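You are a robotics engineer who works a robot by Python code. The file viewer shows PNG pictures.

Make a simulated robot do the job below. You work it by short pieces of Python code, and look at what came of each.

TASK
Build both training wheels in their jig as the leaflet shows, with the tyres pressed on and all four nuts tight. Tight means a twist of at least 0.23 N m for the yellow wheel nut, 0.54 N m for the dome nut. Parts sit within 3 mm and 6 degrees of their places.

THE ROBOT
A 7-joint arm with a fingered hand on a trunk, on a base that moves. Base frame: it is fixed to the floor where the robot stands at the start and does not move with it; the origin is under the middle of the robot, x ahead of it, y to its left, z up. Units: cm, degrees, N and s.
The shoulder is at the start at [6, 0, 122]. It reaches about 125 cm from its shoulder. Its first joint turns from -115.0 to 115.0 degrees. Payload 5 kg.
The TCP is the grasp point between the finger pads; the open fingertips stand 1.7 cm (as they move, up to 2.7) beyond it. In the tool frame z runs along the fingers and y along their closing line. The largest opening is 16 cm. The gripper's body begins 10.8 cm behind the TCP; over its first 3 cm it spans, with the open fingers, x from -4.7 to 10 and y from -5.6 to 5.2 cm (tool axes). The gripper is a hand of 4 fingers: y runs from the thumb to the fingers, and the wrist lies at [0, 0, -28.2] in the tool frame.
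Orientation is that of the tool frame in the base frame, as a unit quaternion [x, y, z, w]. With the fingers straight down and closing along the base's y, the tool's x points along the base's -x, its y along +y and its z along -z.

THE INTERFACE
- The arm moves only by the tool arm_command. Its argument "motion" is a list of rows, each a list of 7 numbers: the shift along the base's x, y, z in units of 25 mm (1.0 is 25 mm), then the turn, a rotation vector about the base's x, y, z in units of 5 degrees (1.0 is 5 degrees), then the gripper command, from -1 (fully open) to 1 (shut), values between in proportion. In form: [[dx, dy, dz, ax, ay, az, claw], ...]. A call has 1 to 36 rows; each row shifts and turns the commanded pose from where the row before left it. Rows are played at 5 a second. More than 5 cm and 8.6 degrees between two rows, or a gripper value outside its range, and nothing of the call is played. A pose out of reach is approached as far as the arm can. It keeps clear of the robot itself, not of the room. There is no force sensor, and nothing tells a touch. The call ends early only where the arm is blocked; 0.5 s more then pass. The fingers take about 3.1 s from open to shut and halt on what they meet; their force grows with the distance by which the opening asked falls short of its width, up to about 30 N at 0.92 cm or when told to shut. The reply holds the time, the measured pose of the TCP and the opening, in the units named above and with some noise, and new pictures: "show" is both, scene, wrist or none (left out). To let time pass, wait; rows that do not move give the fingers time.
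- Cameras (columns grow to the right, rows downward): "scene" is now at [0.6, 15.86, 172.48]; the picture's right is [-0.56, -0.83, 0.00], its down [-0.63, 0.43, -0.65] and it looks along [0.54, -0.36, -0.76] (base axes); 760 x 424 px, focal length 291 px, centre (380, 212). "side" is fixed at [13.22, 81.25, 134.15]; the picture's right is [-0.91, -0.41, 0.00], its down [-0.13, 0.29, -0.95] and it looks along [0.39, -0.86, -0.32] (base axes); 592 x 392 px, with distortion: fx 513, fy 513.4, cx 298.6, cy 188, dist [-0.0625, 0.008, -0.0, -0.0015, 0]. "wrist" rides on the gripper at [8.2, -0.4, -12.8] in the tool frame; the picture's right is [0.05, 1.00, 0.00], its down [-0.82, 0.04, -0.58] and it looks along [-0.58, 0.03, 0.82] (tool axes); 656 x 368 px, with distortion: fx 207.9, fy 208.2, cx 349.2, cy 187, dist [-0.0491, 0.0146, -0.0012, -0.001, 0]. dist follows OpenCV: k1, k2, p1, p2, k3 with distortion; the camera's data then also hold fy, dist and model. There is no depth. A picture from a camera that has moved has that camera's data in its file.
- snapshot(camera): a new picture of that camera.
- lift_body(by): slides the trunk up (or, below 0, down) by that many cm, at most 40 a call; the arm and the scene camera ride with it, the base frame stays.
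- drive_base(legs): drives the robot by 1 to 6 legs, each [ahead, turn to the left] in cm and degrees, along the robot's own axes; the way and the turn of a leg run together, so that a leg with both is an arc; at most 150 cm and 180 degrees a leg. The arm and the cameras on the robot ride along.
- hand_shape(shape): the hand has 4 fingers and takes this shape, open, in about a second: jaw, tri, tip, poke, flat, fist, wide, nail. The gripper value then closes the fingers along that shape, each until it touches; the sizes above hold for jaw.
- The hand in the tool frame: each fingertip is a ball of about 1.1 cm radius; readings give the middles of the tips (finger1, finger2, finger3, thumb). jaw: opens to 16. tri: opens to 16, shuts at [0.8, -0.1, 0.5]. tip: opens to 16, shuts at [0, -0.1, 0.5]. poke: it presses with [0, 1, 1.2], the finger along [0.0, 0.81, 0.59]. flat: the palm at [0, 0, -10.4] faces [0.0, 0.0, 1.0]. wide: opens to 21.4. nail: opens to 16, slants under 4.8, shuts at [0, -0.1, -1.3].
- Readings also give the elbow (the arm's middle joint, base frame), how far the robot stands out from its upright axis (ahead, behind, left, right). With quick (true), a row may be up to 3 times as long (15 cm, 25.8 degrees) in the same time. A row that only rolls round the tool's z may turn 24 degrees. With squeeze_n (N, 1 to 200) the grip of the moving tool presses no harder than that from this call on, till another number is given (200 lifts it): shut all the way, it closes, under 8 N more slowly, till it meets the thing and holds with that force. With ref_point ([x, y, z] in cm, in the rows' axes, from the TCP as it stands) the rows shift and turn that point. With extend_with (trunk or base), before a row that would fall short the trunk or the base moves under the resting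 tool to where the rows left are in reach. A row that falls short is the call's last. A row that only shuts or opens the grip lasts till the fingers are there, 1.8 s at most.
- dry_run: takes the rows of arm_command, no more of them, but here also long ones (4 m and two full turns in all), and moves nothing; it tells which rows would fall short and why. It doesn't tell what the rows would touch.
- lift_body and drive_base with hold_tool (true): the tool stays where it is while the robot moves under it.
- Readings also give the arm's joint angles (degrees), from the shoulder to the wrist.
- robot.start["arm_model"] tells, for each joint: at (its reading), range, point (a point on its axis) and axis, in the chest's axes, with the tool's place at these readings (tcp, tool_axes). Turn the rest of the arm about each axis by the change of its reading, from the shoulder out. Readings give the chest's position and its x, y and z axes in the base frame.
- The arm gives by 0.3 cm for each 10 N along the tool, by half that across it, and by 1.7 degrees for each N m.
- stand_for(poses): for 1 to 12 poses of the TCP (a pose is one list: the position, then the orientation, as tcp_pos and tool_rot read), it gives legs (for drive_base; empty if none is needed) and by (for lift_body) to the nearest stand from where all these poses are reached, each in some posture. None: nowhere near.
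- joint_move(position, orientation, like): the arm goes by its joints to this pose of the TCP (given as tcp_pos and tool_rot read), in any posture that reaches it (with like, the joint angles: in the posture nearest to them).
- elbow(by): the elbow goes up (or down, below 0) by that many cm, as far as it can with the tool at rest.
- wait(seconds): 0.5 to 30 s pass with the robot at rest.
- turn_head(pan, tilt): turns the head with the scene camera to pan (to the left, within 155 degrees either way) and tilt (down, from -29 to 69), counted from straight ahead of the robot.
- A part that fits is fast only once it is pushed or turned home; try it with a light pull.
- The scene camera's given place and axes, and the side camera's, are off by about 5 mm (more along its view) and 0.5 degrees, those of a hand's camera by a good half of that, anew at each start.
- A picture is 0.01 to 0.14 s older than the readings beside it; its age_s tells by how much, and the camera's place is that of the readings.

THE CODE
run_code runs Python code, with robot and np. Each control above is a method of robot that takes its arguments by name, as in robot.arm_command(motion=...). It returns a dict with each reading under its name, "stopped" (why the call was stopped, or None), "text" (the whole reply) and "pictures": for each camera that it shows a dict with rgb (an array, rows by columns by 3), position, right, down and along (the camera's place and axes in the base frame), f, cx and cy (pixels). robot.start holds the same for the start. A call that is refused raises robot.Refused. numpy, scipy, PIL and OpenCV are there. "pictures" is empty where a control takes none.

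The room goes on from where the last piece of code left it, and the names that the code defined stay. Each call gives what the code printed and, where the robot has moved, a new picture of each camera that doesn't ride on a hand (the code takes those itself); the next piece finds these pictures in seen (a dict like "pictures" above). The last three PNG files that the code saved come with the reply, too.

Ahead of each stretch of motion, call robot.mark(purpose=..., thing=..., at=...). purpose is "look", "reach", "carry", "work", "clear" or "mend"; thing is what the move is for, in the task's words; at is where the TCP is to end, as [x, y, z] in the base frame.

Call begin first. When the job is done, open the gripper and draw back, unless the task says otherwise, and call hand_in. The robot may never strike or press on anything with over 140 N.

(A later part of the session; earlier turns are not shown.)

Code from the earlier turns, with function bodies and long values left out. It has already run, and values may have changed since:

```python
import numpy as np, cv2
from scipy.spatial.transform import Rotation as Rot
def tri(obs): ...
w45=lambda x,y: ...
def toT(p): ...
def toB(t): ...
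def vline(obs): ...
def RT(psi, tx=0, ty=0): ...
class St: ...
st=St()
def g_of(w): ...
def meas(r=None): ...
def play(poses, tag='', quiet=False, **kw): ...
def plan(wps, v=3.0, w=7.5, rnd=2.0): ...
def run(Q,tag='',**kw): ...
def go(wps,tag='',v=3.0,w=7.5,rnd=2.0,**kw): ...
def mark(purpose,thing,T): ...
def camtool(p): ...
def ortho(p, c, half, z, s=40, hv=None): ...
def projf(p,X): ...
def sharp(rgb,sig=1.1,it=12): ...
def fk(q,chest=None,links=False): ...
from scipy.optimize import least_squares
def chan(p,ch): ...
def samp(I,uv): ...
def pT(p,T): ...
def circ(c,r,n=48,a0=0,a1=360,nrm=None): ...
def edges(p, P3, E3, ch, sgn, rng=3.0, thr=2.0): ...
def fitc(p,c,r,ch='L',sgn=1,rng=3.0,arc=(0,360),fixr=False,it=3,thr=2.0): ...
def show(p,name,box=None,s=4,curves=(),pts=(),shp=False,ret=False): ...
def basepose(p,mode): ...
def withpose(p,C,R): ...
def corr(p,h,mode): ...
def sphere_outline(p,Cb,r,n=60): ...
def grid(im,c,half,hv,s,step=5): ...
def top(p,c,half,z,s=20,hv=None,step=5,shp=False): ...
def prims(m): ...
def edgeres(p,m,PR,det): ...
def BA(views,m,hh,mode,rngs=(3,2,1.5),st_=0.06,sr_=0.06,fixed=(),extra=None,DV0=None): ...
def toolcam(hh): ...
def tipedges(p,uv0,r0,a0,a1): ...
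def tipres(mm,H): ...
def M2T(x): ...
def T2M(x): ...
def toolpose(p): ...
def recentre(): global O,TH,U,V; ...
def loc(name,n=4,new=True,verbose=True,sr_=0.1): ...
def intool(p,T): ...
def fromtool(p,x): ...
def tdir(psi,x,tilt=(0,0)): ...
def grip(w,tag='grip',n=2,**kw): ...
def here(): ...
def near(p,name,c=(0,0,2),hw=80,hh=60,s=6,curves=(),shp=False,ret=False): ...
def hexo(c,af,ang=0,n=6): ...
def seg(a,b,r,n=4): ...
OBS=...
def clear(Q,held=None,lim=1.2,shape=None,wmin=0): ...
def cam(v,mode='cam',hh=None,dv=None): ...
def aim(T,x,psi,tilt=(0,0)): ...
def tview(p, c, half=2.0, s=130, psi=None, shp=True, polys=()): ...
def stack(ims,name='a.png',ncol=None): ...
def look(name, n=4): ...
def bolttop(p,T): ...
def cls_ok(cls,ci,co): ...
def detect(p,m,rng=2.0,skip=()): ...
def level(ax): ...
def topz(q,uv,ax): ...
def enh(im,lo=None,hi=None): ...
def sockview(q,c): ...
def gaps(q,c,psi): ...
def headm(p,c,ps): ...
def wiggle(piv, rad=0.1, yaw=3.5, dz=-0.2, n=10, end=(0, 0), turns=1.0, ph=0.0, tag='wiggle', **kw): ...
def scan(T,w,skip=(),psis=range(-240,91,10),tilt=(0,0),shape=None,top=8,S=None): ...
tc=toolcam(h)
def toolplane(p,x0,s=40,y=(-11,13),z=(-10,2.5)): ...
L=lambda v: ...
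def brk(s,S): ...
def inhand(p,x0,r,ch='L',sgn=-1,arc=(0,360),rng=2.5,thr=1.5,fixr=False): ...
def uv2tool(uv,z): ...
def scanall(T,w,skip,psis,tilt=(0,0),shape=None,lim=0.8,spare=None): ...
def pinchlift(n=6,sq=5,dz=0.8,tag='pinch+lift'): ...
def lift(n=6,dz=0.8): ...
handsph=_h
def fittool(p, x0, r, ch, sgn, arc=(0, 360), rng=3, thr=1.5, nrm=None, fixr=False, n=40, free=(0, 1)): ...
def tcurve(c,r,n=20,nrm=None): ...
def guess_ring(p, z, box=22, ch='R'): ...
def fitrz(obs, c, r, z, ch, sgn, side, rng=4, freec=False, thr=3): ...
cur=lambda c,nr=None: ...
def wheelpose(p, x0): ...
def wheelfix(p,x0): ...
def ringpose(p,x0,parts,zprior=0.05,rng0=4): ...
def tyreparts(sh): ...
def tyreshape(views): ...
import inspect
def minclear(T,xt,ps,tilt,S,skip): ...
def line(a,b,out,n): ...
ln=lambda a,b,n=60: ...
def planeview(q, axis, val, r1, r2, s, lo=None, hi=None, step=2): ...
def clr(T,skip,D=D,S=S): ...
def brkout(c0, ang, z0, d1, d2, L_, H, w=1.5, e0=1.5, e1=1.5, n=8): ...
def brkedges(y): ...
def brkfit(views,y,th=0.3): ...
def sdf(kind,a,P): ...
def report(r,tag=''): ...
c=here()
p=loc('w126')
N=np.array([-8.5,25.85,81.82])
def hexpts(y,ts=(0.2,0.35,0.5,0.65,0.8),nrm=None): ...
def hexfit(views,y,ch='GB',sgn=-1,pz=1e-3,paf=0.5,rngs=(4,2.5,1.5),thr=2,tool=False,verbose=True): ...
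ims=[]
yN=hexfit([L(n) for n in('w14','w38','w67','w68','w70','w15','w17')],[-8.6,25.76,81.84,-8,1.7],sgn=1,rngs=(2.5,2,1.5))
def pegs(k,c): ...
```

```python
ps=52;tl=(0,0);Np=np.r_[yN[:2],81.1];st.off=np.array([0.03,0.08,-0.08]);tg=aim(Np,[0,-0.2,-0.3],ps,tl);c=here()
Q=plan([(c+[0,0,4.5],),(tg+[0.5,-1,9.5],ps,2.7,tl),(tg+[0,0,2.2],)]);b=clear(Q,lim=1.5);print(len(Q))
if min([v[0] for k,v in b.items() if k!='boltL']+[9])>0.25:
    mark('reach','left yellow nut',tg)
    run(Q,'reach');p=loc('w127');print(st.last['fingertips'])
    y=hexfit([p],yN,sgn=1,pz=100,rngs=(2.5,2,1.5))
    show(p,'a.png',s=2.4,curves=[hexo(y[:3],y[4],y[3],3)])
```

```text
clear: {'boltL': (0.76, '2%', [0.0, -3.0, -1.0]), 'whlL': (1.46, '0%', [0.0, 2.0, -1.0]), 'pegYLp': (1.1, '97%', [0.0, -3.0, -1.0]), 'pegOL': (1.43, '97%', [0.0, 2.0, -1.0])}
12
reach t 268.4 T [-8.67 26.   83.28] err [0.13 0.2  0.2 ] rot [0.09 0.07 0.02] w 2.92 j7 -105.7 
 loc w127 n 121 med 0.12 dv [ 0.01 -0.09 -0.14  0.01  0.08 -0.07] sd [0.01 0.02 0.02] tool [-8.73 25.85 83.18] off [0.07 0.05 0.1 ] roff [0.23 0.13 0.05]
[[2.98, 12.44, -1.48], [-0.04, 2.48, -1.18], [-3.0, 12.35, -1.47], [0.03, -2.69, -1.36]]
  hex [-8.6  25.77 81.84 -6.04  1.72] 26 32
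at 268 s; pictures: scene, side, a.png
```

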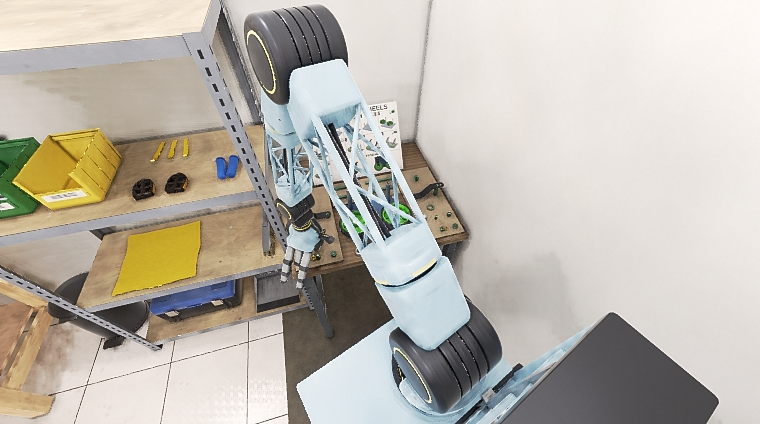

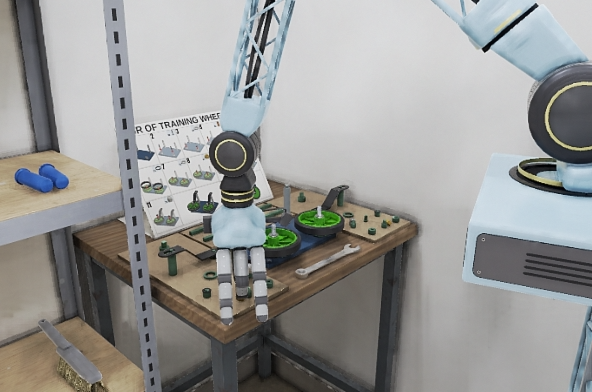

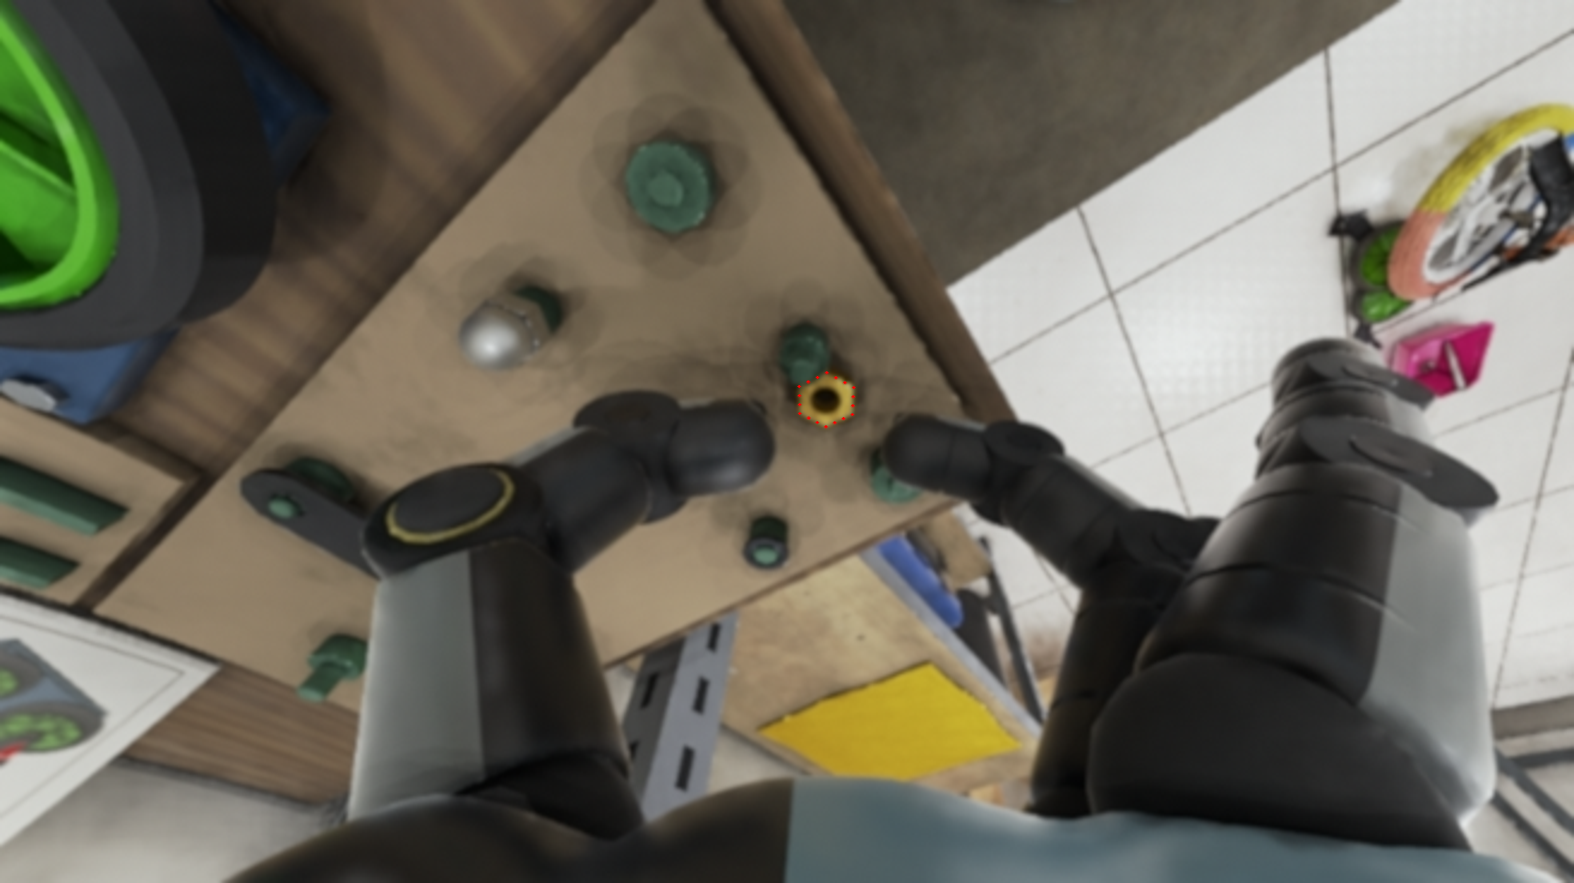

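```python
st.off[2]=0.02;tg=aim(np.r_[y[:2],81.1],[0,-0.22,-0.3],st.psi,st.tilt);tg[2]=80.72;print(tg,here())
go([(tg+[0,0,0.5],),(tg,)],'touch',v=0.8)
p=loc('w128');print(intool(p,y[:3]))
if toT(p['P'])[2]<80.92:
    r=grip(0,n=4,squeeze_n=8)
    if r['width']>2.0: r=grip(0,n=2)
    mark('carry','left yellow nut',[0,8,89.6])
    lift();p=loc('w129')
near(p,'a.png',(0,0,-0.6),hw=45,hh=35,s=11,shp=True)
```

```text
[-8.85 25.85 80.72] [-8.8  25.8  83.08]
touch t 269.7 T [-8.79 26.03 80.79] err [0.06 0.18 0.07] rot [0.   0.   0.02] w 2.93 j7 -105.0 
 loc w128 n 100 med 0.16 dv [ 0.12 -0.04  0.04  0.06  0.07 -0.07] sd [0.02 0.02 0.02] tool [-8.81 25.93 80.77] off [0.04 0.08 0.05] roff [0.13 0.01 0.08]
[-0.   -0.26 -1.07]
grip t 271.0 T [-8.74 26.03 80.76] err [0.11 0.18 0.04] rot [0.   0.   0.02] w 1.39 j7 -105.0 
  tips [0.09, 1.51, -1.19] [0.01, -2.07, -1.43]
lift t 272.6 T [-9.09 26.   85.57] err [-0.24  0.15  0.05] rot [ 0.07 -0.09  0.02] w 1.01 j7 -105.1 
 loc w129 n 134 med 0.12 dv [-0.   -0.03  0.11  0.05  0.09  0.01] sd [0.02 0.02 0.03] tool [-8.98 25.92 85.59] off [-0.13  0.07  0.07] roff [0.3  0.01 0.08]
at 273 s; pictures: scene, side, a.png
```

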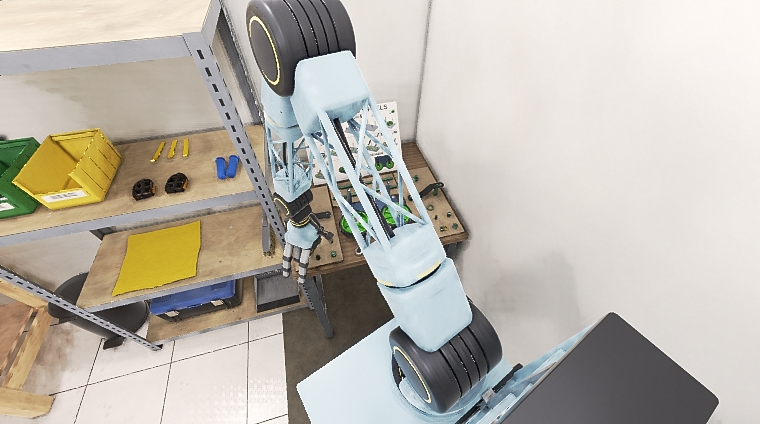

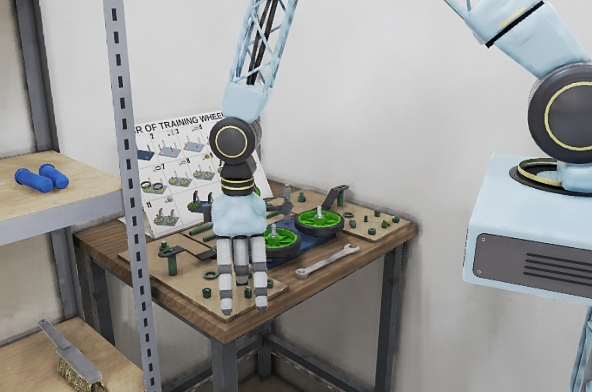

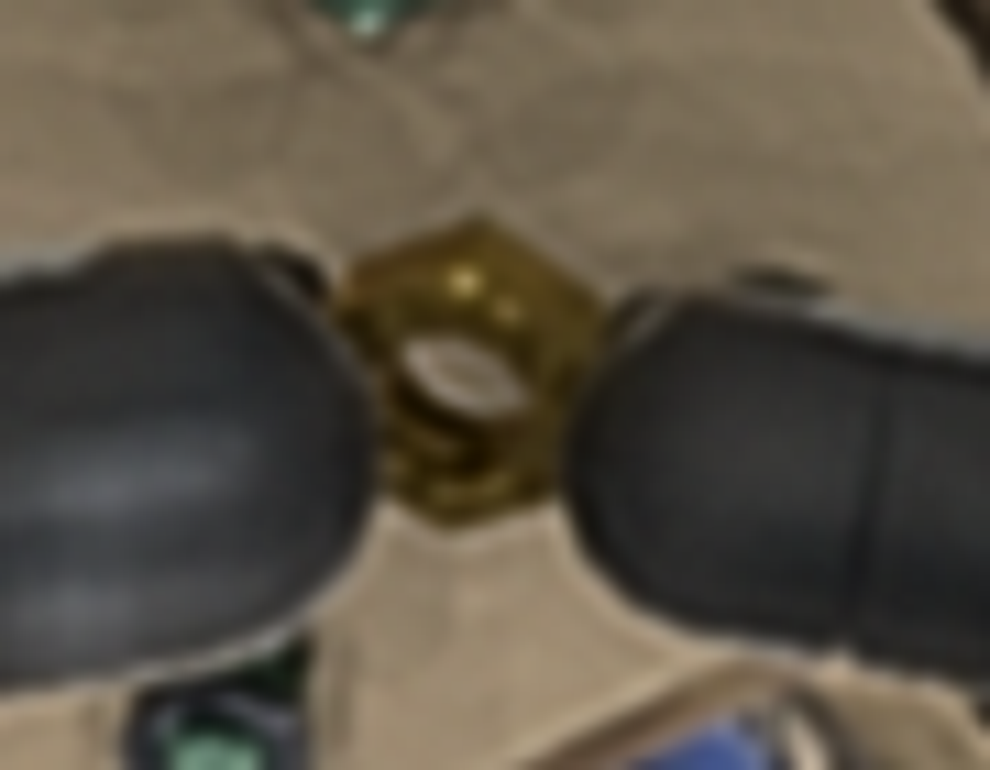

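```python
print(st.last['fingertips'])
def nutR(y): return Rot.from_rotvec([y[3],y[4],0],degrees=True)*Rot.from_rotvec([0,0,y[5]],degrees=True)
def nutcurves(y,af=1.72,hh=0.42,rh=0.47):
    R=nutR(y);return [R.apply(hexo([0,0,-hh],af,0,4))+y[:3],R.apply(hexo([0,0,hh],af,0,4))+y[:3],R.apply(circ([0,0,-hh],rh,14)[0])+y[:3],R.apply(circ([0,0,hh],rh,14)[0])+y[:3]]
def nutmask(y,box,ss=6,af=1.72,hh=0.42,rh=0.47):
    R=nutR(y);W,H=(box[2]-box[0])*ss,(box[3]-box[1])*ss;f=lambda P:np.round((((projf(tc,R.apply(P)+y[:3])-box[:2])+.5)*ss-.5)*16).astype(np.int32)
    m=np.zeros((H,W),np.uint8);cv2.fillConvexPoly(m,cv2.convexHull(f(np.vstack([hexo([0,0,z],af,0,1) for z in(-hh,hh)]))),255,cv2.LINE_AA,4)
    hs=[]
    for z in(-hh,hh):
        a=np.zeros_like(m);cv2.fillConvexPoly(a,f(circ([0,0,z],rh,28)[0]),255,cv2.LINE_AA,4);hs.append(a)
    m=(m.astype(np.float32)-np.minimum(*hs)).clip(0)/255
    return cv2.resize(cv2.GaussianBlur(m,(0,0),1.0*ss),(W//ss,H//ss),interpolation=cv2.INTER_AREA)
def ballmask(tips,box,grow=0.1):
    W,H=box[2]-box[0],box[3]-box[1];m=np.zeros((H,W),np.uint8)
    for t,r,sg in((tips[1],0.97,1),(tips[3],1.2,-1)):
        for k in(0,0.5,1,1.5,2.2):
            c=np.array(t)+[0,sg*k,0];n=c-tc['position'];n/=np.linalg.norm(n);cv2.fillConvexPoly(m,np.round((projf(tc,circ(c,r+grow,24,nrm=n)[0])-box[:2])*16).astype(np.int32),1,8,4)
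    return m>0
def nutfit(p,y0,ch='B',free=range(6),prior=(0.15,0.3,0.15,30,30,30),grow=0.12,hw=22,verbose=True):
    uv=projf(tc,np.array(y0[:3]))[0].round().astype(int);box=np.array([uv[0]-hw,uv[1]-hw,uv[0]+hw,uv[1]+hw]);I=chan(p,ch)[box[1]:box[3],box[0]:box[2]]
    y=np.array(y0,float);free=list(free);m0=nutmask(y,box);ok=~ballmask(p['read']['fingertips'],box,grow)&(cv2.dilate((m0>0.3).astype(np.uint8),np.ones((7,7)))>0)
    def f(z):
        yy=y.copy();yy[free]=z;m=nutmask(yy,box)[ok];A=np.stack([m,1-m],1);co=np.linalg.lstsq(A,I[ok],rcond=None)[0]
        return np.r_[(A@co-I[ok])/(0.15*abs(co[0]-co[1])+1),((yy-y0)/prior)]
    sc=np.array([.02,.02,.02,1,1,1])[free]
    def jac(z): return np.stack([(f(z+d)-f(z-d))/(2*d.sum()) for d in np.diag(sc)],1)
    so=least_squares(f,y[free],jac,x_scale=sc,loss='soft_l1');y[free]=so.x
    if verbose: print('  nut',y.round(2),'cost %.1f n %d'%(so.cost,ok.sum()),'sd',np.sqrt(np.diag(np.linalg.inv(so.jac.T@so.jac))).round(2))
    return y
yn=nutfit(p,np.array([0,-0.25,-0.4,-12,0,0.]))
near(dict(p,rgb=p['rgb']*1.6),'a.png',(0,0,-0.6),hw=30,hh=25,s=16,shp=False,curves=[projf(tc,c_) for c_ in nutcurves(yn)])
```

```text
[[2.96, 10.52, -0.11], [-0.04, 1.43, -1.17], [-3.06, 10.58, -0.08], [-0.02, -1.92, -1.43]]
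  nut [ -0.42  -0.3    0.25 -10.31  -6.3    1.79] cost 195.2 n 696 sd [0.04 0.01 0.06 1.25 0.78 1.29]
at 273 s; pictures: a.png
```

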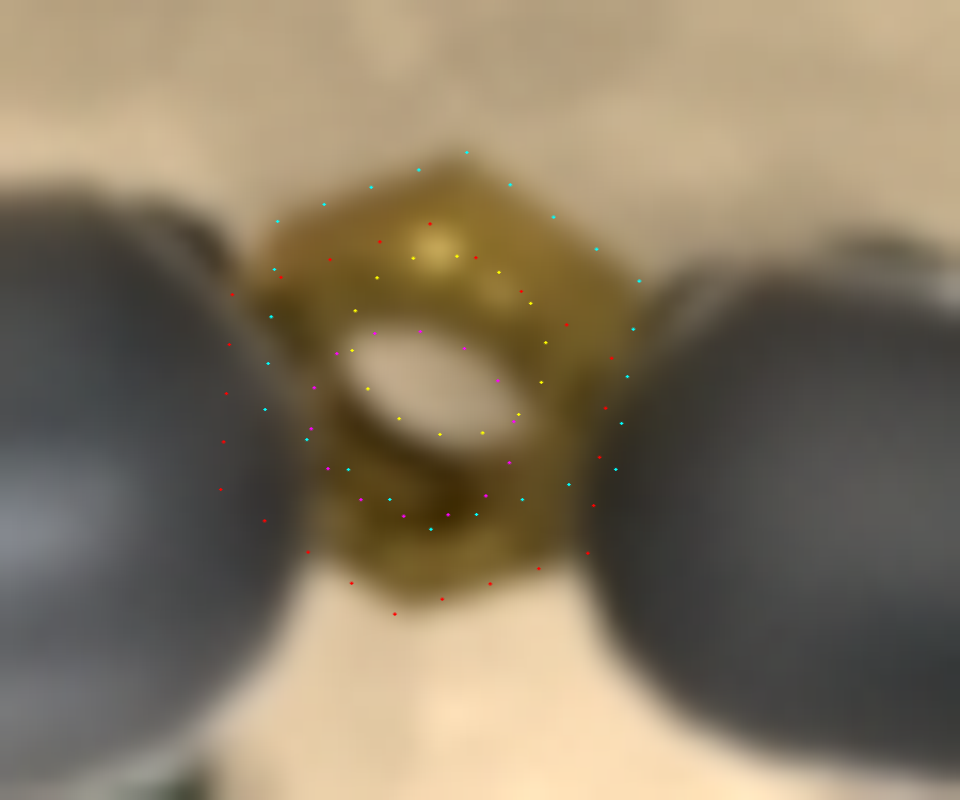

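```python
ND=dict(af=1.72,hh=0.42,rh=0.47)
def nutfit(p,y0,ch='B',free=range(6),prior=(0.05,0.3,0.3,30,30,30),grow=0.12,hw=22,verbose=True,dims=False,excl=None):
    uv=projf(tc,np.array(y0[:3]))[0].round().astype(int);box=np.array([uv[0]-hw,uv[1]-hw,uv[0]+hw,uv[1]+hw]);I=chan(p,ch)[box[1]:box[3],box[0]:box[2]]
    y0=np.r_[y0[:6],ND['af'],ND['hh'],ND['rh']];y=y0.copy();free=list(free)+([6,7,8] if dims else []);prior=np.r_[prior,.1,.1,.1]
    mk=lambda yy:nutmask(yy[:6],box,6,*yy[6:])
    m0=mk(y);ok=~ballmask(p['read']['fingertips'],box,grow)&(cv2.dilate((m0>0.3).astype(np.uint8),np.ones((7,7)))>0)
    gy,gx=np.mgrid[:2*hw,:2*hw]/hw-1
    if excl is not None: ok&=~excl(gx,gy)
    def f(z):
        yy=y.copy();yy[free]=z;m=mk(yy)[ok];A=np.stack([m,1-m,(1-m)*gx[ok],(1-m)*gy[ok]],1);co=np.linalg.lstsq(A,I[ok],rcond=None)[0]
        return np.r_[(A@co-I[ok])/(0.1*abs(co[0]-co[1])+1),3*((yy-y0)/prior)]
    sc=np.array([.02,.02,.02,1,1,1,.02,.02,.02])[free]
    def jac(z): return np.stack([(f(z+d)-f(z-d))/(2*d.sum()) for d in np.diag(sc)],1)
    so=least_squares(f,y[free],jac,x_scale=sc,loss='soft_l1');y[free]=so.x
    if verbose: print('  nut',y.round(2),'cost %.1f n %d'%(so.cost,ok.sum()),'sd',np.sqrt(np.diag(np.linalg.inv(so.jac.T@so.jac))).round(2))
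    return y[:6] if not dims else y
ims=[]
for n in('w127','w128'):
    q=L(n);y0=np.r_[intool(q,[y[0],y[1],81.41]),0,0,-2.]
    yy=nutfit(q,y0,free=(0,1,5),dims=True,excl=lambda gx,gy:(gx<0.05)&(gy<-0.25));print(y0)
    ims.append(near(dict(q,rgb=q['rgb']*1.3),'',yy[:3],hw=24,hh=24,s=11,ret=True,curves=[projf(tc,c_) for c_ in nutcurves(yy[:6],*yy[6:])]))
yy=nutfit(p,np.array([0,-0.28,-0.4,-11,-4,2.]),dims=True)
ims.append(near(dict(p,rgb=p['rgb']*1.6),'',yy[:3],hw=24,hh=24,s=11,ret=True,curves=[projf(tc,c_) for c_ in nutcurves(yy[:6],*yy[6:])]))
stack(ims,'a.png')
```

```text
nut [ 0.   -0.15  1.77  0.    0.    0.49  1.65  0.35  1.38] cost 29.3 n 723 sd [ 0.02  0.1  10.41  0.1   0.1   0.17]
[-0.   -0.16  1.77  0.    0.   -2.  ]
  nut [ -0.25  -0.64  -0.64   0.     0.   -20.81   2.11   0.4    1.82] cost 69.2 n 856 sd [ 0.98  0.75 30.34  1.33  0.01  0.69]
[-0.   -0.26 -0.64  0.    0.   -2.  ]
  nut [ -0.    -0.29  -0.42 -12.81   2.6   -0.1    1.68   0.36   0.51] cost 177.6 n 695 sd [0.02 0.   0.03 0.9  1.02 0.93 0.02 0.02 0.02]
at 273 s; pictures: a.png
```

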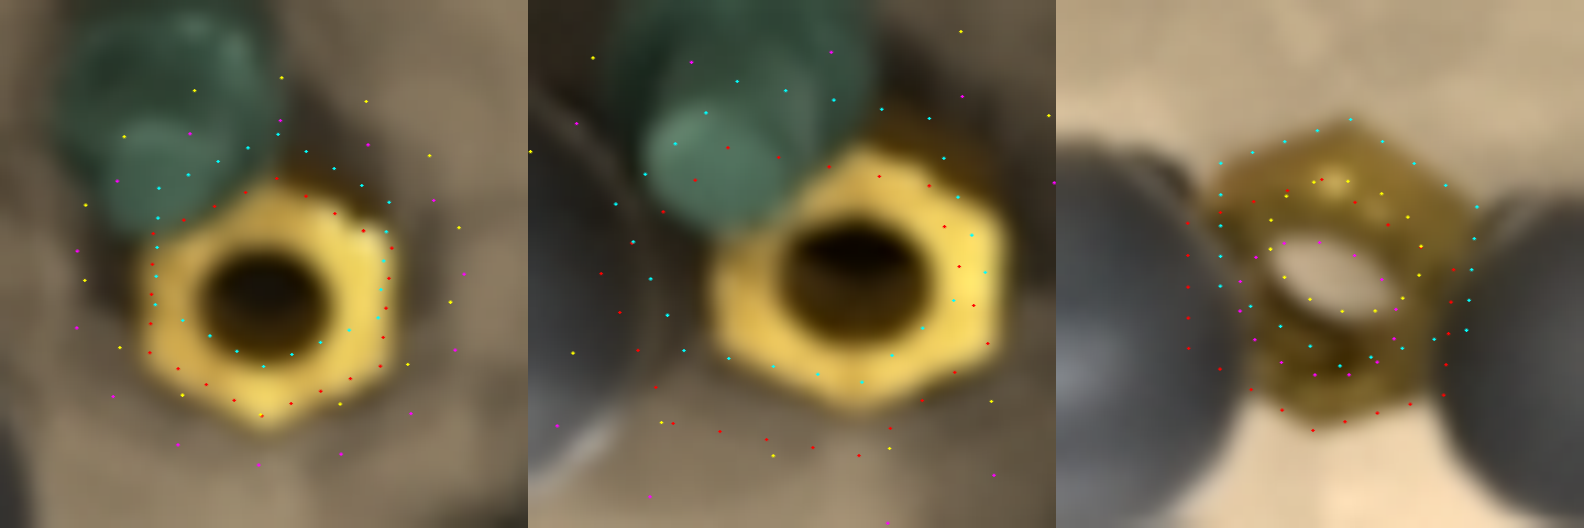

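```python
OBS.pop('ynutL');yn=np.array([0,-0.29,-0.42,-12.5,0.5,0.]);ax=nutR(yn).apply([0,0,1]);tl=level(ax);nB=yn[:3]+0.42*ax;print(tl,nB)
ps=85;st.off=np.array([0.0,0.05,-0.05]);tg=aim([-0.02,8.02,89.15+0.6],nB,ps,tl);c=here()
wps=[(np.r_[c[0]+1,c[1]-2,91.5],58,None,(tl[0]/3,0)),(tg+[-0.5,1,2.2],ps,None,tl),(tg,)]
Q=plan(wps)
_hs=handsph
handsph=lambda w,shape=None,spare=None:_hs(w,shape,True if (spare is None and w<2.5 and (shape or st.shape) in('nail','tip')) else spare)
b=clear(Q,lim=2,wmin=1.0)
def rows_of(Q):
    rows=[];P,R=st.P,st.R
    for q in Q:
        p_,q_=toB(q[:3]),RT(*q[3:6]);rows.append([float(a) for a in np.r_[(p_-P)/2.5,np.degrees((q_*R.inv()).as_rotvec())/5,np.clip(q[6],-1,1)]]);P,R=p_,q_
    return rows
d=robot.dry_run(motion=rows_of(Q));print(d['text'][:400])
if min([v[0] for k,v in b.items() if k!='boltL']+[9])>0.5:
    run(Q,'carry');p=loc('w130');print(st.last['fingertips'],st.last['joint angles'])
    print('nut bottom',fromtool(p,nB))
    near(p,'a.png',(0,0,-0.3),hw=40,hh=35,s=12,shp=True,curves=[projf(tc,c_) for c_ in nutcurves(yn)[:2]]+[circ([0,8,89.15],0.38,12)[0],circ([0,8,86.4],1.07,24)[0]])
```

```text
(np.float64(12.500000000000004), np.float64(-0.5)) [ 0.   -0.2  -0.01]
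  clear: {'boltL': (1.02, '97%', [0.0, 1.0, -1.0])}
every row is in reach
fingertips at the last pose, as now bent (base frame): [[51.2, -13.0, 87.5], [60.4, -13.7, 90.6], [53.5, -7.5, 87.5], [63.3, -15.0, 91.5]]
carry t 275.3 T [-0.32  7.93 89.67] err [-0.11 -0.06 -0.08] rot [-0.09  0.16  0.12] w 0.81 j7 -133.2 
 loc w130 n 91 med 0.11 dv [ 0.02  0.02 -0.05  0.04  0.11  0.04] sd [0.04 0.04 0.04] tool [-0.24  7.89 89.65] off [-0.03 -0.1  -0.09] roff [-0.06  0.2   0.22]
[[3.05, 9.77, 0.31], [-0.04, 1.43, -1.17], [-3.0, 9.77, 0.32], [-0.02, -1.92, -1.43]] [18.2, 36.6, 5.2, 125.4, -38.5, 7.4, -133.2]
nut bottom [-0.05  7.87 89.71]
at 275 s; pictures: scene, side, a.png
```

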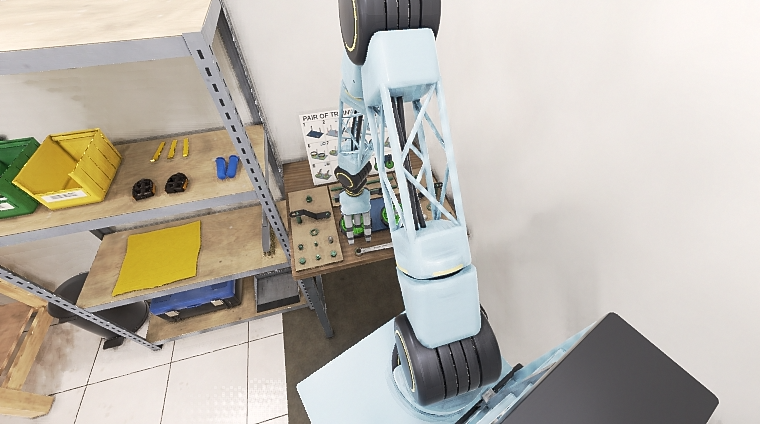

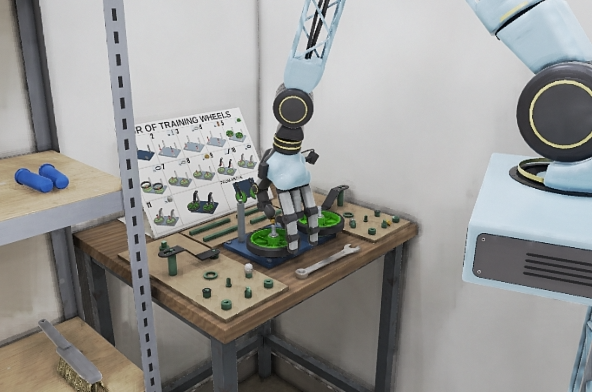

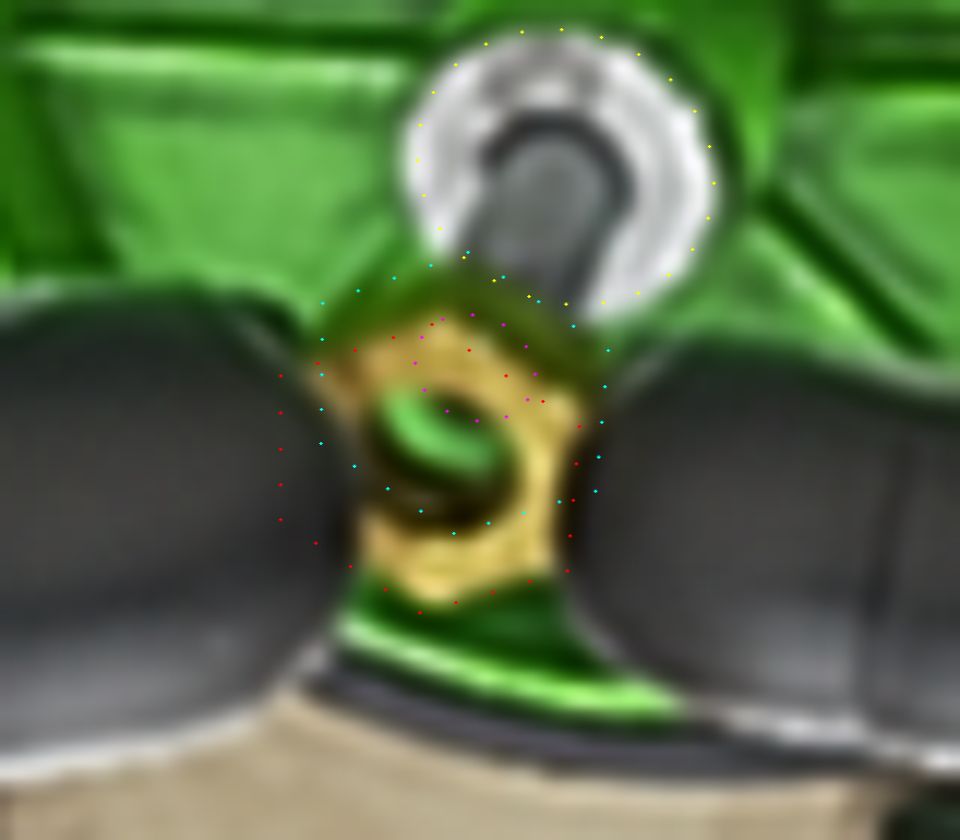

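```python
def nutregs(y,box,ss=6,af=1.72,hh=0.42,rh=0.48,sig=1.0):
    R=nutR(y);W,H=(box[2]-box[0])*ss,(box[3]-box[1])*ss;f=lambda P:np.round((((projf(tc,R.apply(P)+y[:3])-box[:2])+.5)*ss-.5)*16).astype(np.int32)
    def fill(P):
        a=np.zeros((H,W),np.uint8);cv2.fillConvexPoly(a,cv2.convexHull(f(P)),255,cv2.LINE_AA,4);return a.astype(np.float32)/255
    sil=fill(np.vstack([hexo([0,0,z],af,0,1) for z in(-hh,hh)]));tp=fill(hexo([0,0,-hh],af,0,1));h0=fill(circ([0,0,-hh],rh,28)[0]);h1=np.minimum(h0,fill(circ([0,0,hh],rh,28)[0]))
    M=[tp-h0,sil-tp,h0-h1,h1,1-sil]
    return [cv2.resize(cv2.GaussianBlur(m,(0,0),sig*ss),(W//ss,H//ss),interpolation=cv2.INTER_AREA) for m in M]
def nutfit2(p,y0,prior=(0.05,0.3,0.3,30,30,30),grow=0.1,hw=22,dil=2,rh=0.48,show_=True):
    y0=np.array(y0,float);uv=projf(tc,y0[:3])[0].round().astype(int);box=np.array([uv[0]-hw,uv[1]-hw,uv[0]+hw,uv[1]+hw]);I=np.asarray(p['rgb'],np.float32)[box[1]:box[3],box[0]:box[2]]
    M=nutregs(y0,box);ok=~ballmask(p['read']['fingertips'],box,grow)&(cv2.dilate(((M[0]+M[2]+M[3])>0.5).astype(np.uint8),np.ones((2*dil+1,2*dil+1)))>0)
    def f(y,ret=False):
        Ms=nutregs(y,box,rh=rh);A=np.stack([m[ok] for m in Ms],1);co=np.linalg.lstsq(A,I[ok],rcond=None)[0]
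        if ret: return np.stack(Ms,-1)@co
        return np.r_[((A@co-I[ok])/10).ravel(),4*(y-y0)/prior]
    sc=np.array([.02,.02,.02,1,1,1])
    so=least_squares(f,y0,lambda z:np.stack([(f(z+d)-f(z-d))/(2*d.sum()) for d in np.diag(sc)],1),x_scale=sc,loss='soft_l1');y=so.x
    print('  nut',y.round(2),'cost %.0f n %d'%(so.cost,ok.sum()))
    if show_: stack([cv2.resize(a,None,fx=12,fy=12,interpolation=cv2.INTER_CUBIC) for a in(I,np.where(ok[...,None],f(y,True),I*0.3).astype(np.float32))],'b.png')
    return y
for rh in(0.45,0.5): y2=nutfit2(p,yn,rh=rh)
```

```text
nut [-0.33 -0.27  0.07 -7.11 -6.69 -0.86] cost 799 n 439
  nut [-0.44 -0.27  0.27 -8.78 -5.24 -1.3 ] cost 753 n 439
at 275 s; pictures: b.png
```

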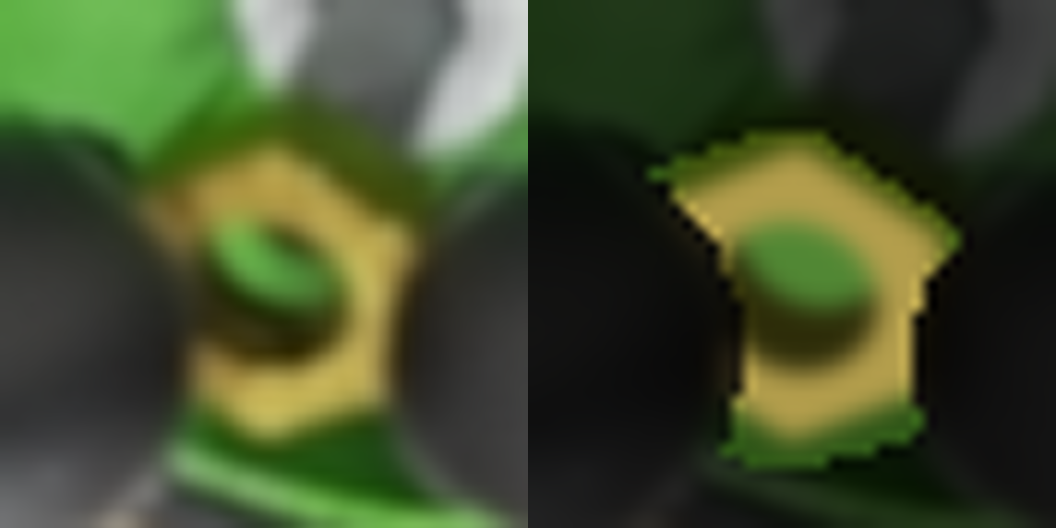

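```python
yn=np.array([-0.12,-0.28,-0.25,-9.5,-2.5,0.]);ax=nutR(yn).apply([0,0,1]);tl=level(ax);nB=yn[:3]+0.42*ax;print(tl,nB)
tg=aim([-0.01,8.01,89.15-0.12],nB,st.psi,tl);c=here();print(tg-c)
mark('work','left yellow nut',tg)
t0=st.tilt.copy()
run(np.array([np.r_[tg+[0,0,d],st.psi,t0+(np.array(tl)-t0)*k,st.g] for d,k in((0.55,0.6),(0.35,1),(0.15,1),(0,1))]),'set')
p=loc('w131');print('nut bottom',fromtool(p,nB),st.last['fingertips'])
near(p,'a.png',(0,0,-0.3),hw=40,hh=35,s=12,shp=True,curves=[projf(tc,c_) for c_ in nutcurves(yn)[:2]]+[circ([0,8,89.15],0.38,12)[0],circ([0,8,86.4],1.07,24)[0]])
```

```text
(np.float64(9.500000000000005), np.float64(2.5000000000000013)) [-0.14 -0.21  0.16]
[-0.02  0.01 -0.49]
set t 276.4 T [-0.24  8.22 89.21] err [-0.01  0.23 -0.04] rot [ 0.08 -0.04  0.11] w 0.91 j7 -134.4 
 loc w131 n 93 med 0.10 dv [ 0.06  0.08 -0.04  0.02  0.03  0.05] sd [0.03 0.04 0.04] tool [-0.15  8.07 89.17] off [ 0.08  0.08 -0.09] roff [-0.01 -0.05  0.1 ]
nut bottom [ 0.1   8.19 89.04] [[3.0, 10.59, -0.17], [-0.04, 1.43, -1.17], [-3.01, 10.72, -0.1], [-0.02, -1.92, -1.43]]
at 276 s; pictures: scene, side, a.png
```

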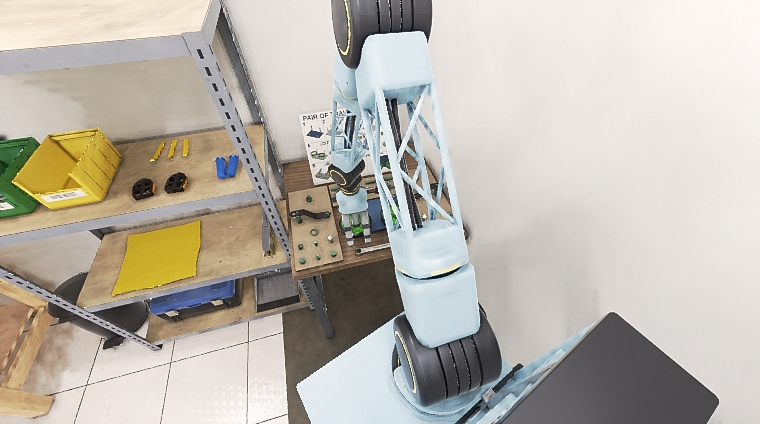

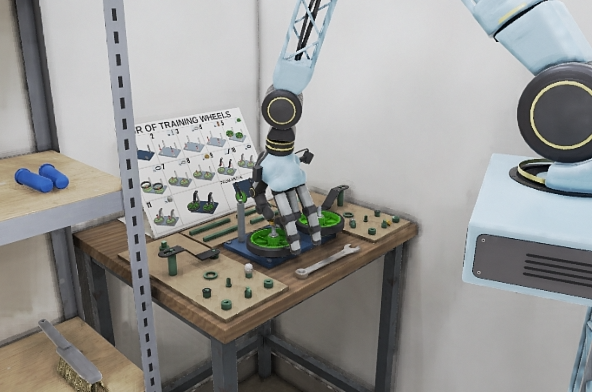

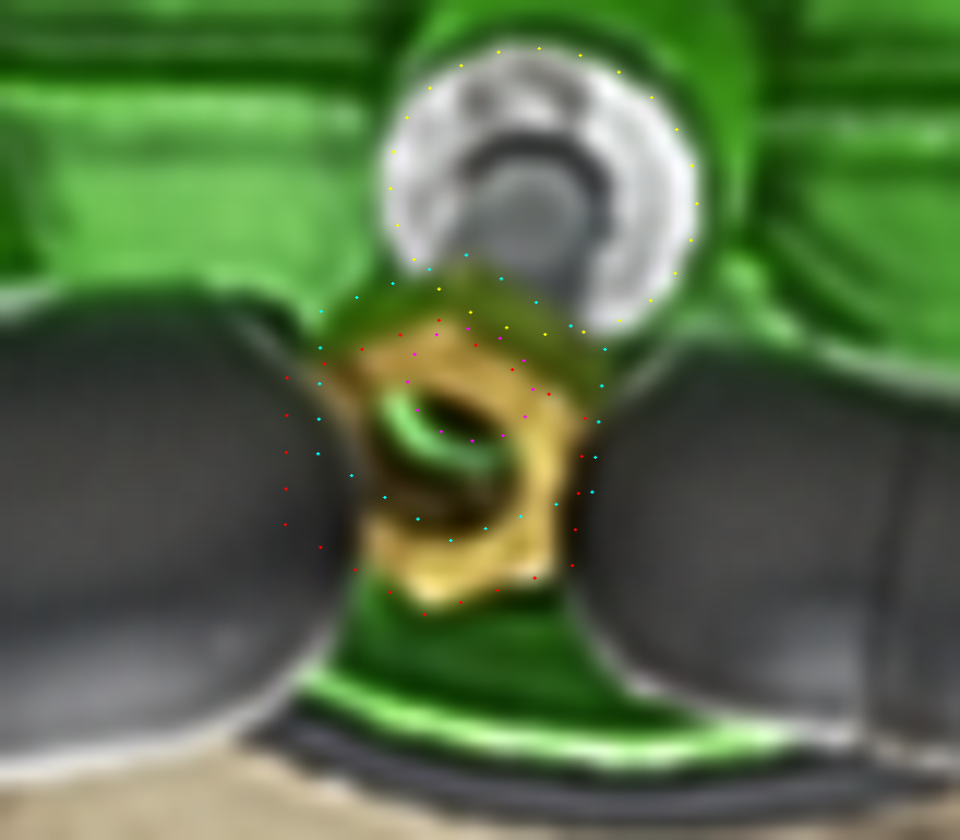

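```python
c=here()+[-0.08,-0.1,0]
run(np.array([np.r_[c+[0,0,d],st.psi,st.tilt,st.g] for d in(-0.1,-0.22,-0.35)]),'set')
p=loc('w132');print('nut bottom',fromtool(p,nB),st.last['fingertips'])
near(p,'a.png',(0,0,-0.3),hw=40,hh=35,s=12,shp=True,curves=[projf(tc,c_) for c_ in nutcurves(yn)[:2]]+[circ([0,8,89.15],0.38,12)[0],circ([0,8,86.4],1.07,24)[0]])
```

```text
set t 277.3 T [-0.14  7.9  88.9 ] err [ 0.17  0.   -0.  ] rot [ 0.01 -0.13  0.11] w 0.94 j7 -134.3 
 loc w132 n 87 med 0.10 dv [-0.12  0.01 -0.   -0.04  0.06  0.04] sd [0.03 0.03 0.04] tool [-0.24  7.91 88.94] off [0.07 0.02 0.03] roff [-0.01 -0.06  0.08]
nut bottom [ 0.01  8.02 88.8 ] [[3.0, 10.59, -0.17], [-0.04, 1.43, -1.17], [-3.01, 10.72, -0.1], [-0.02, -1.92, -1.43]]
at 277 s; pictures: scene, side, a.png
```

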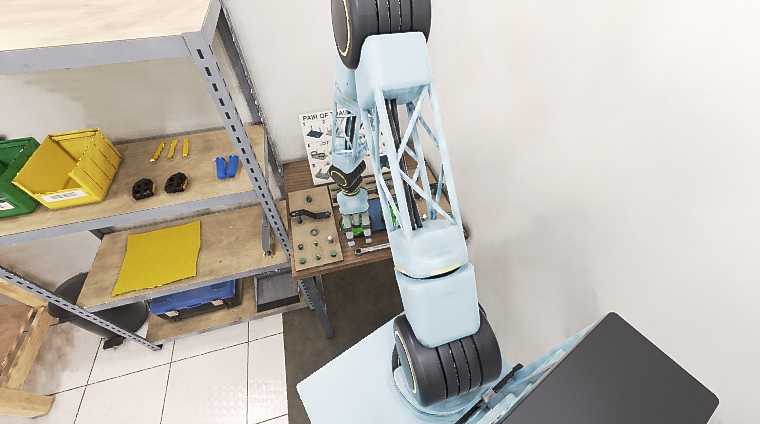

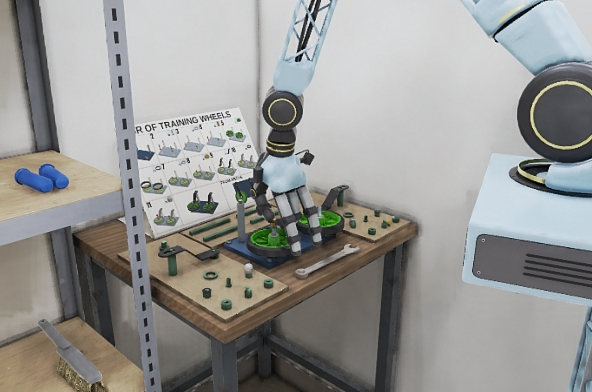

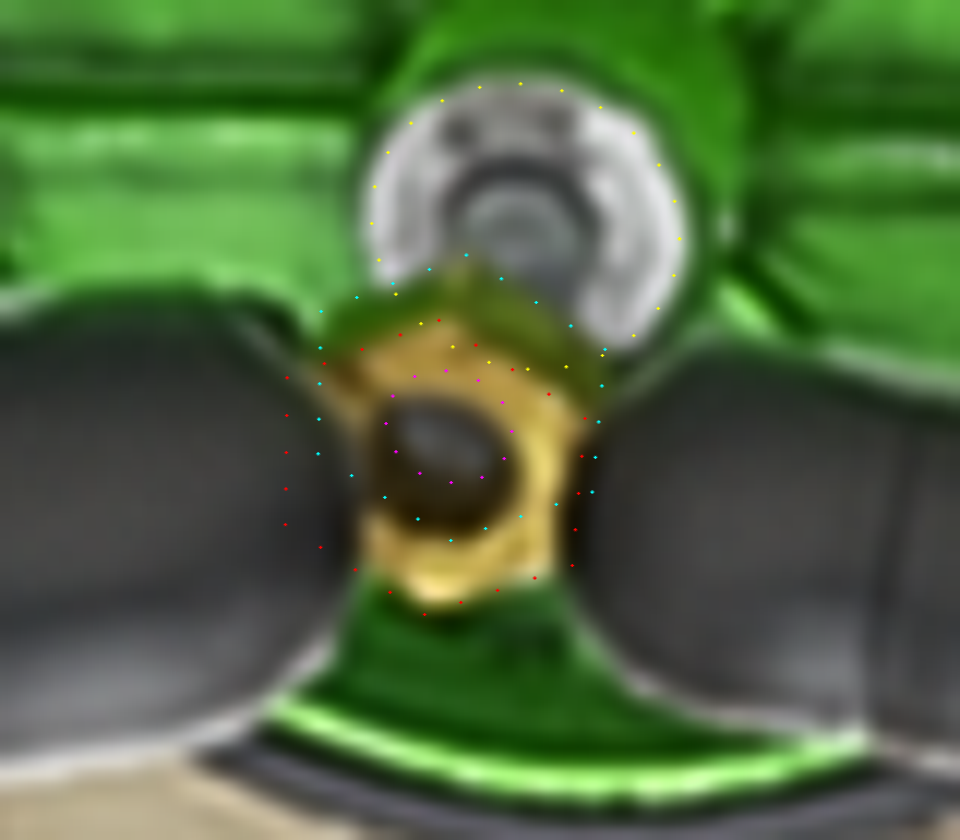

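```python
def screwQ(dpsi,dz,piv,step=7.8,c0=None,tilt=None,g=None):
    c1=here()+tdir(st.psi,piv,st.tilt);c0=c1 if c0 is None else np.array(c0,float);n=int(np.ceil(abs(dpsi)/step))+1
    sp=np.ones(n);sp[0]=sp[-1]=0.5;t=np.cumsum(sp)/sp.sum();Q=[];t1=st.tilt if tilt is None else np.array(tilt,float)
    for a in t:
        ps=st.psi+dpsi*a;k=min(1,3*a);tl=st.tilt+(t1-st.tilt)*k;Q.append(np.r_[c1+(c0-c1)*k+[0,0,dz*a]-tdir(ps,piv,tl),ps,tl,st.g if g is None else g])
    return np.array(Q)
piv=intool(p,[0,8,89.15]);print(piv)
Q=screwQ(-140,-0.2,piv);b=clear(Q,lim=1.5,wmin=0.9);d=robot.dry_run(motion=rows_of(Q));print(d['text'][:200])
if min([v[0] for k,v in b.items() if k!='boltL']+[9])>0.5:
    mark('work','left yellow nut',Q[-1][:3])
    run(Q,'screw');p=loc('w133');print('nut bottom',fromtool(p,nB),st.last['fingertips'],st.last['joint angles'])
    near(p,'a.png',(0,0,-0.3),hw=40,hh=35,s=12,shp=True,curves=[projf(tc,c_) for c_ in nutcurves(yn)[:2]]+[circ([0,8,89.15],0.38,12)[0],circ([0,8,86.4],1.07,24)[0]])
```

```text
[-0.1  -0.26 -0.18]
  clear: {'boltL': (0.27, '98%', [0.0, -2.0, -1.0]), 'pegDL': (1.34, '38%', [-3.0, 10.0, 0.0]), 'postL': (1.13, '98%', [-3.0, 8.0, -6.0])}
every row is in reach
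fingertips at the last pose, as now bent (base frame): [[71.4, -8.3, 87.2], [63.7, -13.8, 89.6], [73.1, -14.1, 86.9], [60.6, -14.8, 90.3]]
screw t 281.6 T [ 0.07  8.25 88.51] err [ 0.01  0.05 -0.19] rot [ 0.26 -0.08  0.15] w 0.87 j7 -45.9 
 loc w133 n 118 med 0.12 dv [-0.04 -0.12  0.03 -0.07  0.03  0.02] sd [0.03 0.02 0.03] tool [ 0.11  8.13 88.6 ] off [ 0.05 -0.07 -0.1 ] roff [ 0.38 -0.11  0.3 ]
nut bottom [-0.01  7.89 88.47] [[3.03, 9.45, 0.45], [-0.04, 1.43, -1.17], [-3.0, 9.42, 0.4], [-0.02, -1.92, -1.43]] [-2.5, 45.3, -19.9, 109.2, 19.2, 38.4, -45.9]
at 282 s; pictures: scene, side, a.png
```

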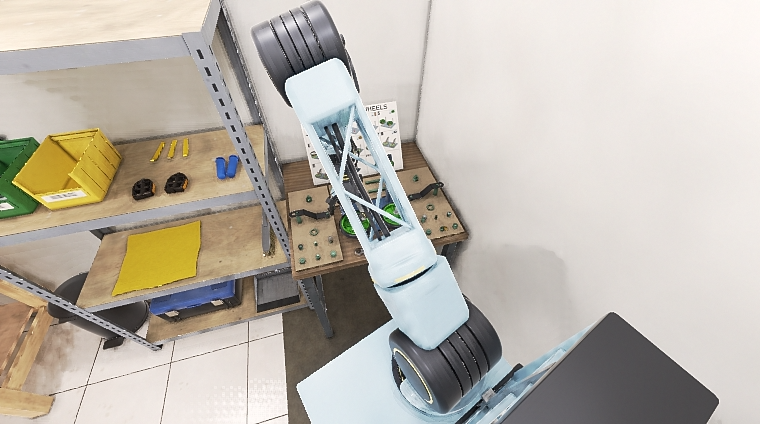

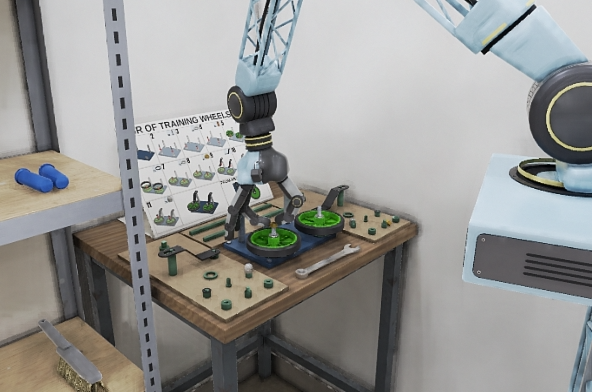

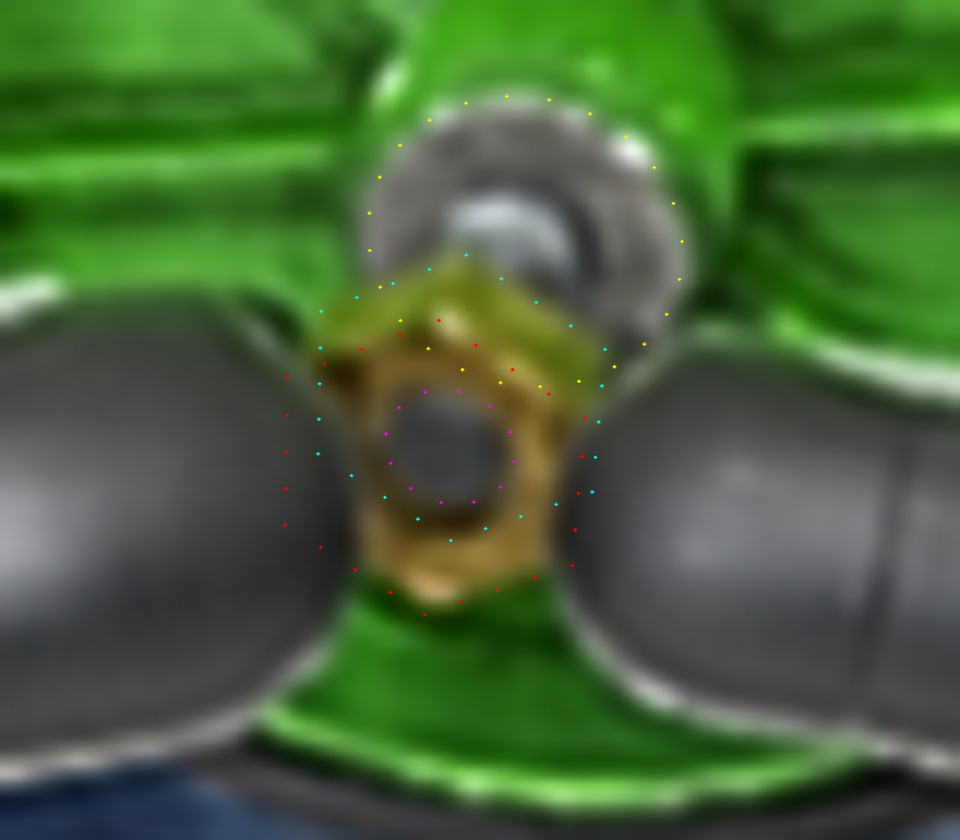

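```python
c=here()+[0,0.06,0]
run(np.array([np.r_[c+[0,0,d],st.psi,st.tilt,st.g] for d in(-0.1,-0.22,-0.35)]),'push')
p=loc('w134');print('nut bottom',fromtool(p,nB),st.last['fingertips'])
near(p,'a.png',(0,0,-0.3),hw=40,hh=35,s=12,shp=True,curves=[projf(tc,c_) for c_ in nutcurves(yn)[:2]]+[circ([0,8,89.15],0.38,12)[0],circ([0,8,86.4],1.07,24)[0]])
```

```text
push t 282.7 T [-0.04  8.25 88.25] err [-0.1  -0.02 -0.1 ] rot [ 0.26 -0.08  0.15] w 0.88 j7 -45.8 
 loc w134 n 117 med 0.12 dv [ 0.    0.01  0.   -0.02  0.04  0.03] sd [0.03 0.02 0.03] tool [ 0.1   8.17 88.31] off [ 0.04 -0.09 -0.05] roff [ 0.2  -0.08  0.34]
nut bottom [-0.02  7.93 88.18] [[2.97, 10.75, -0.19], [-0.04, 1.43, -1.17], [-3.01, 10.69, -0.16], [-0.07, -1.86, -1.28]]
at 283 s; pictures: scene, side, a.png
```

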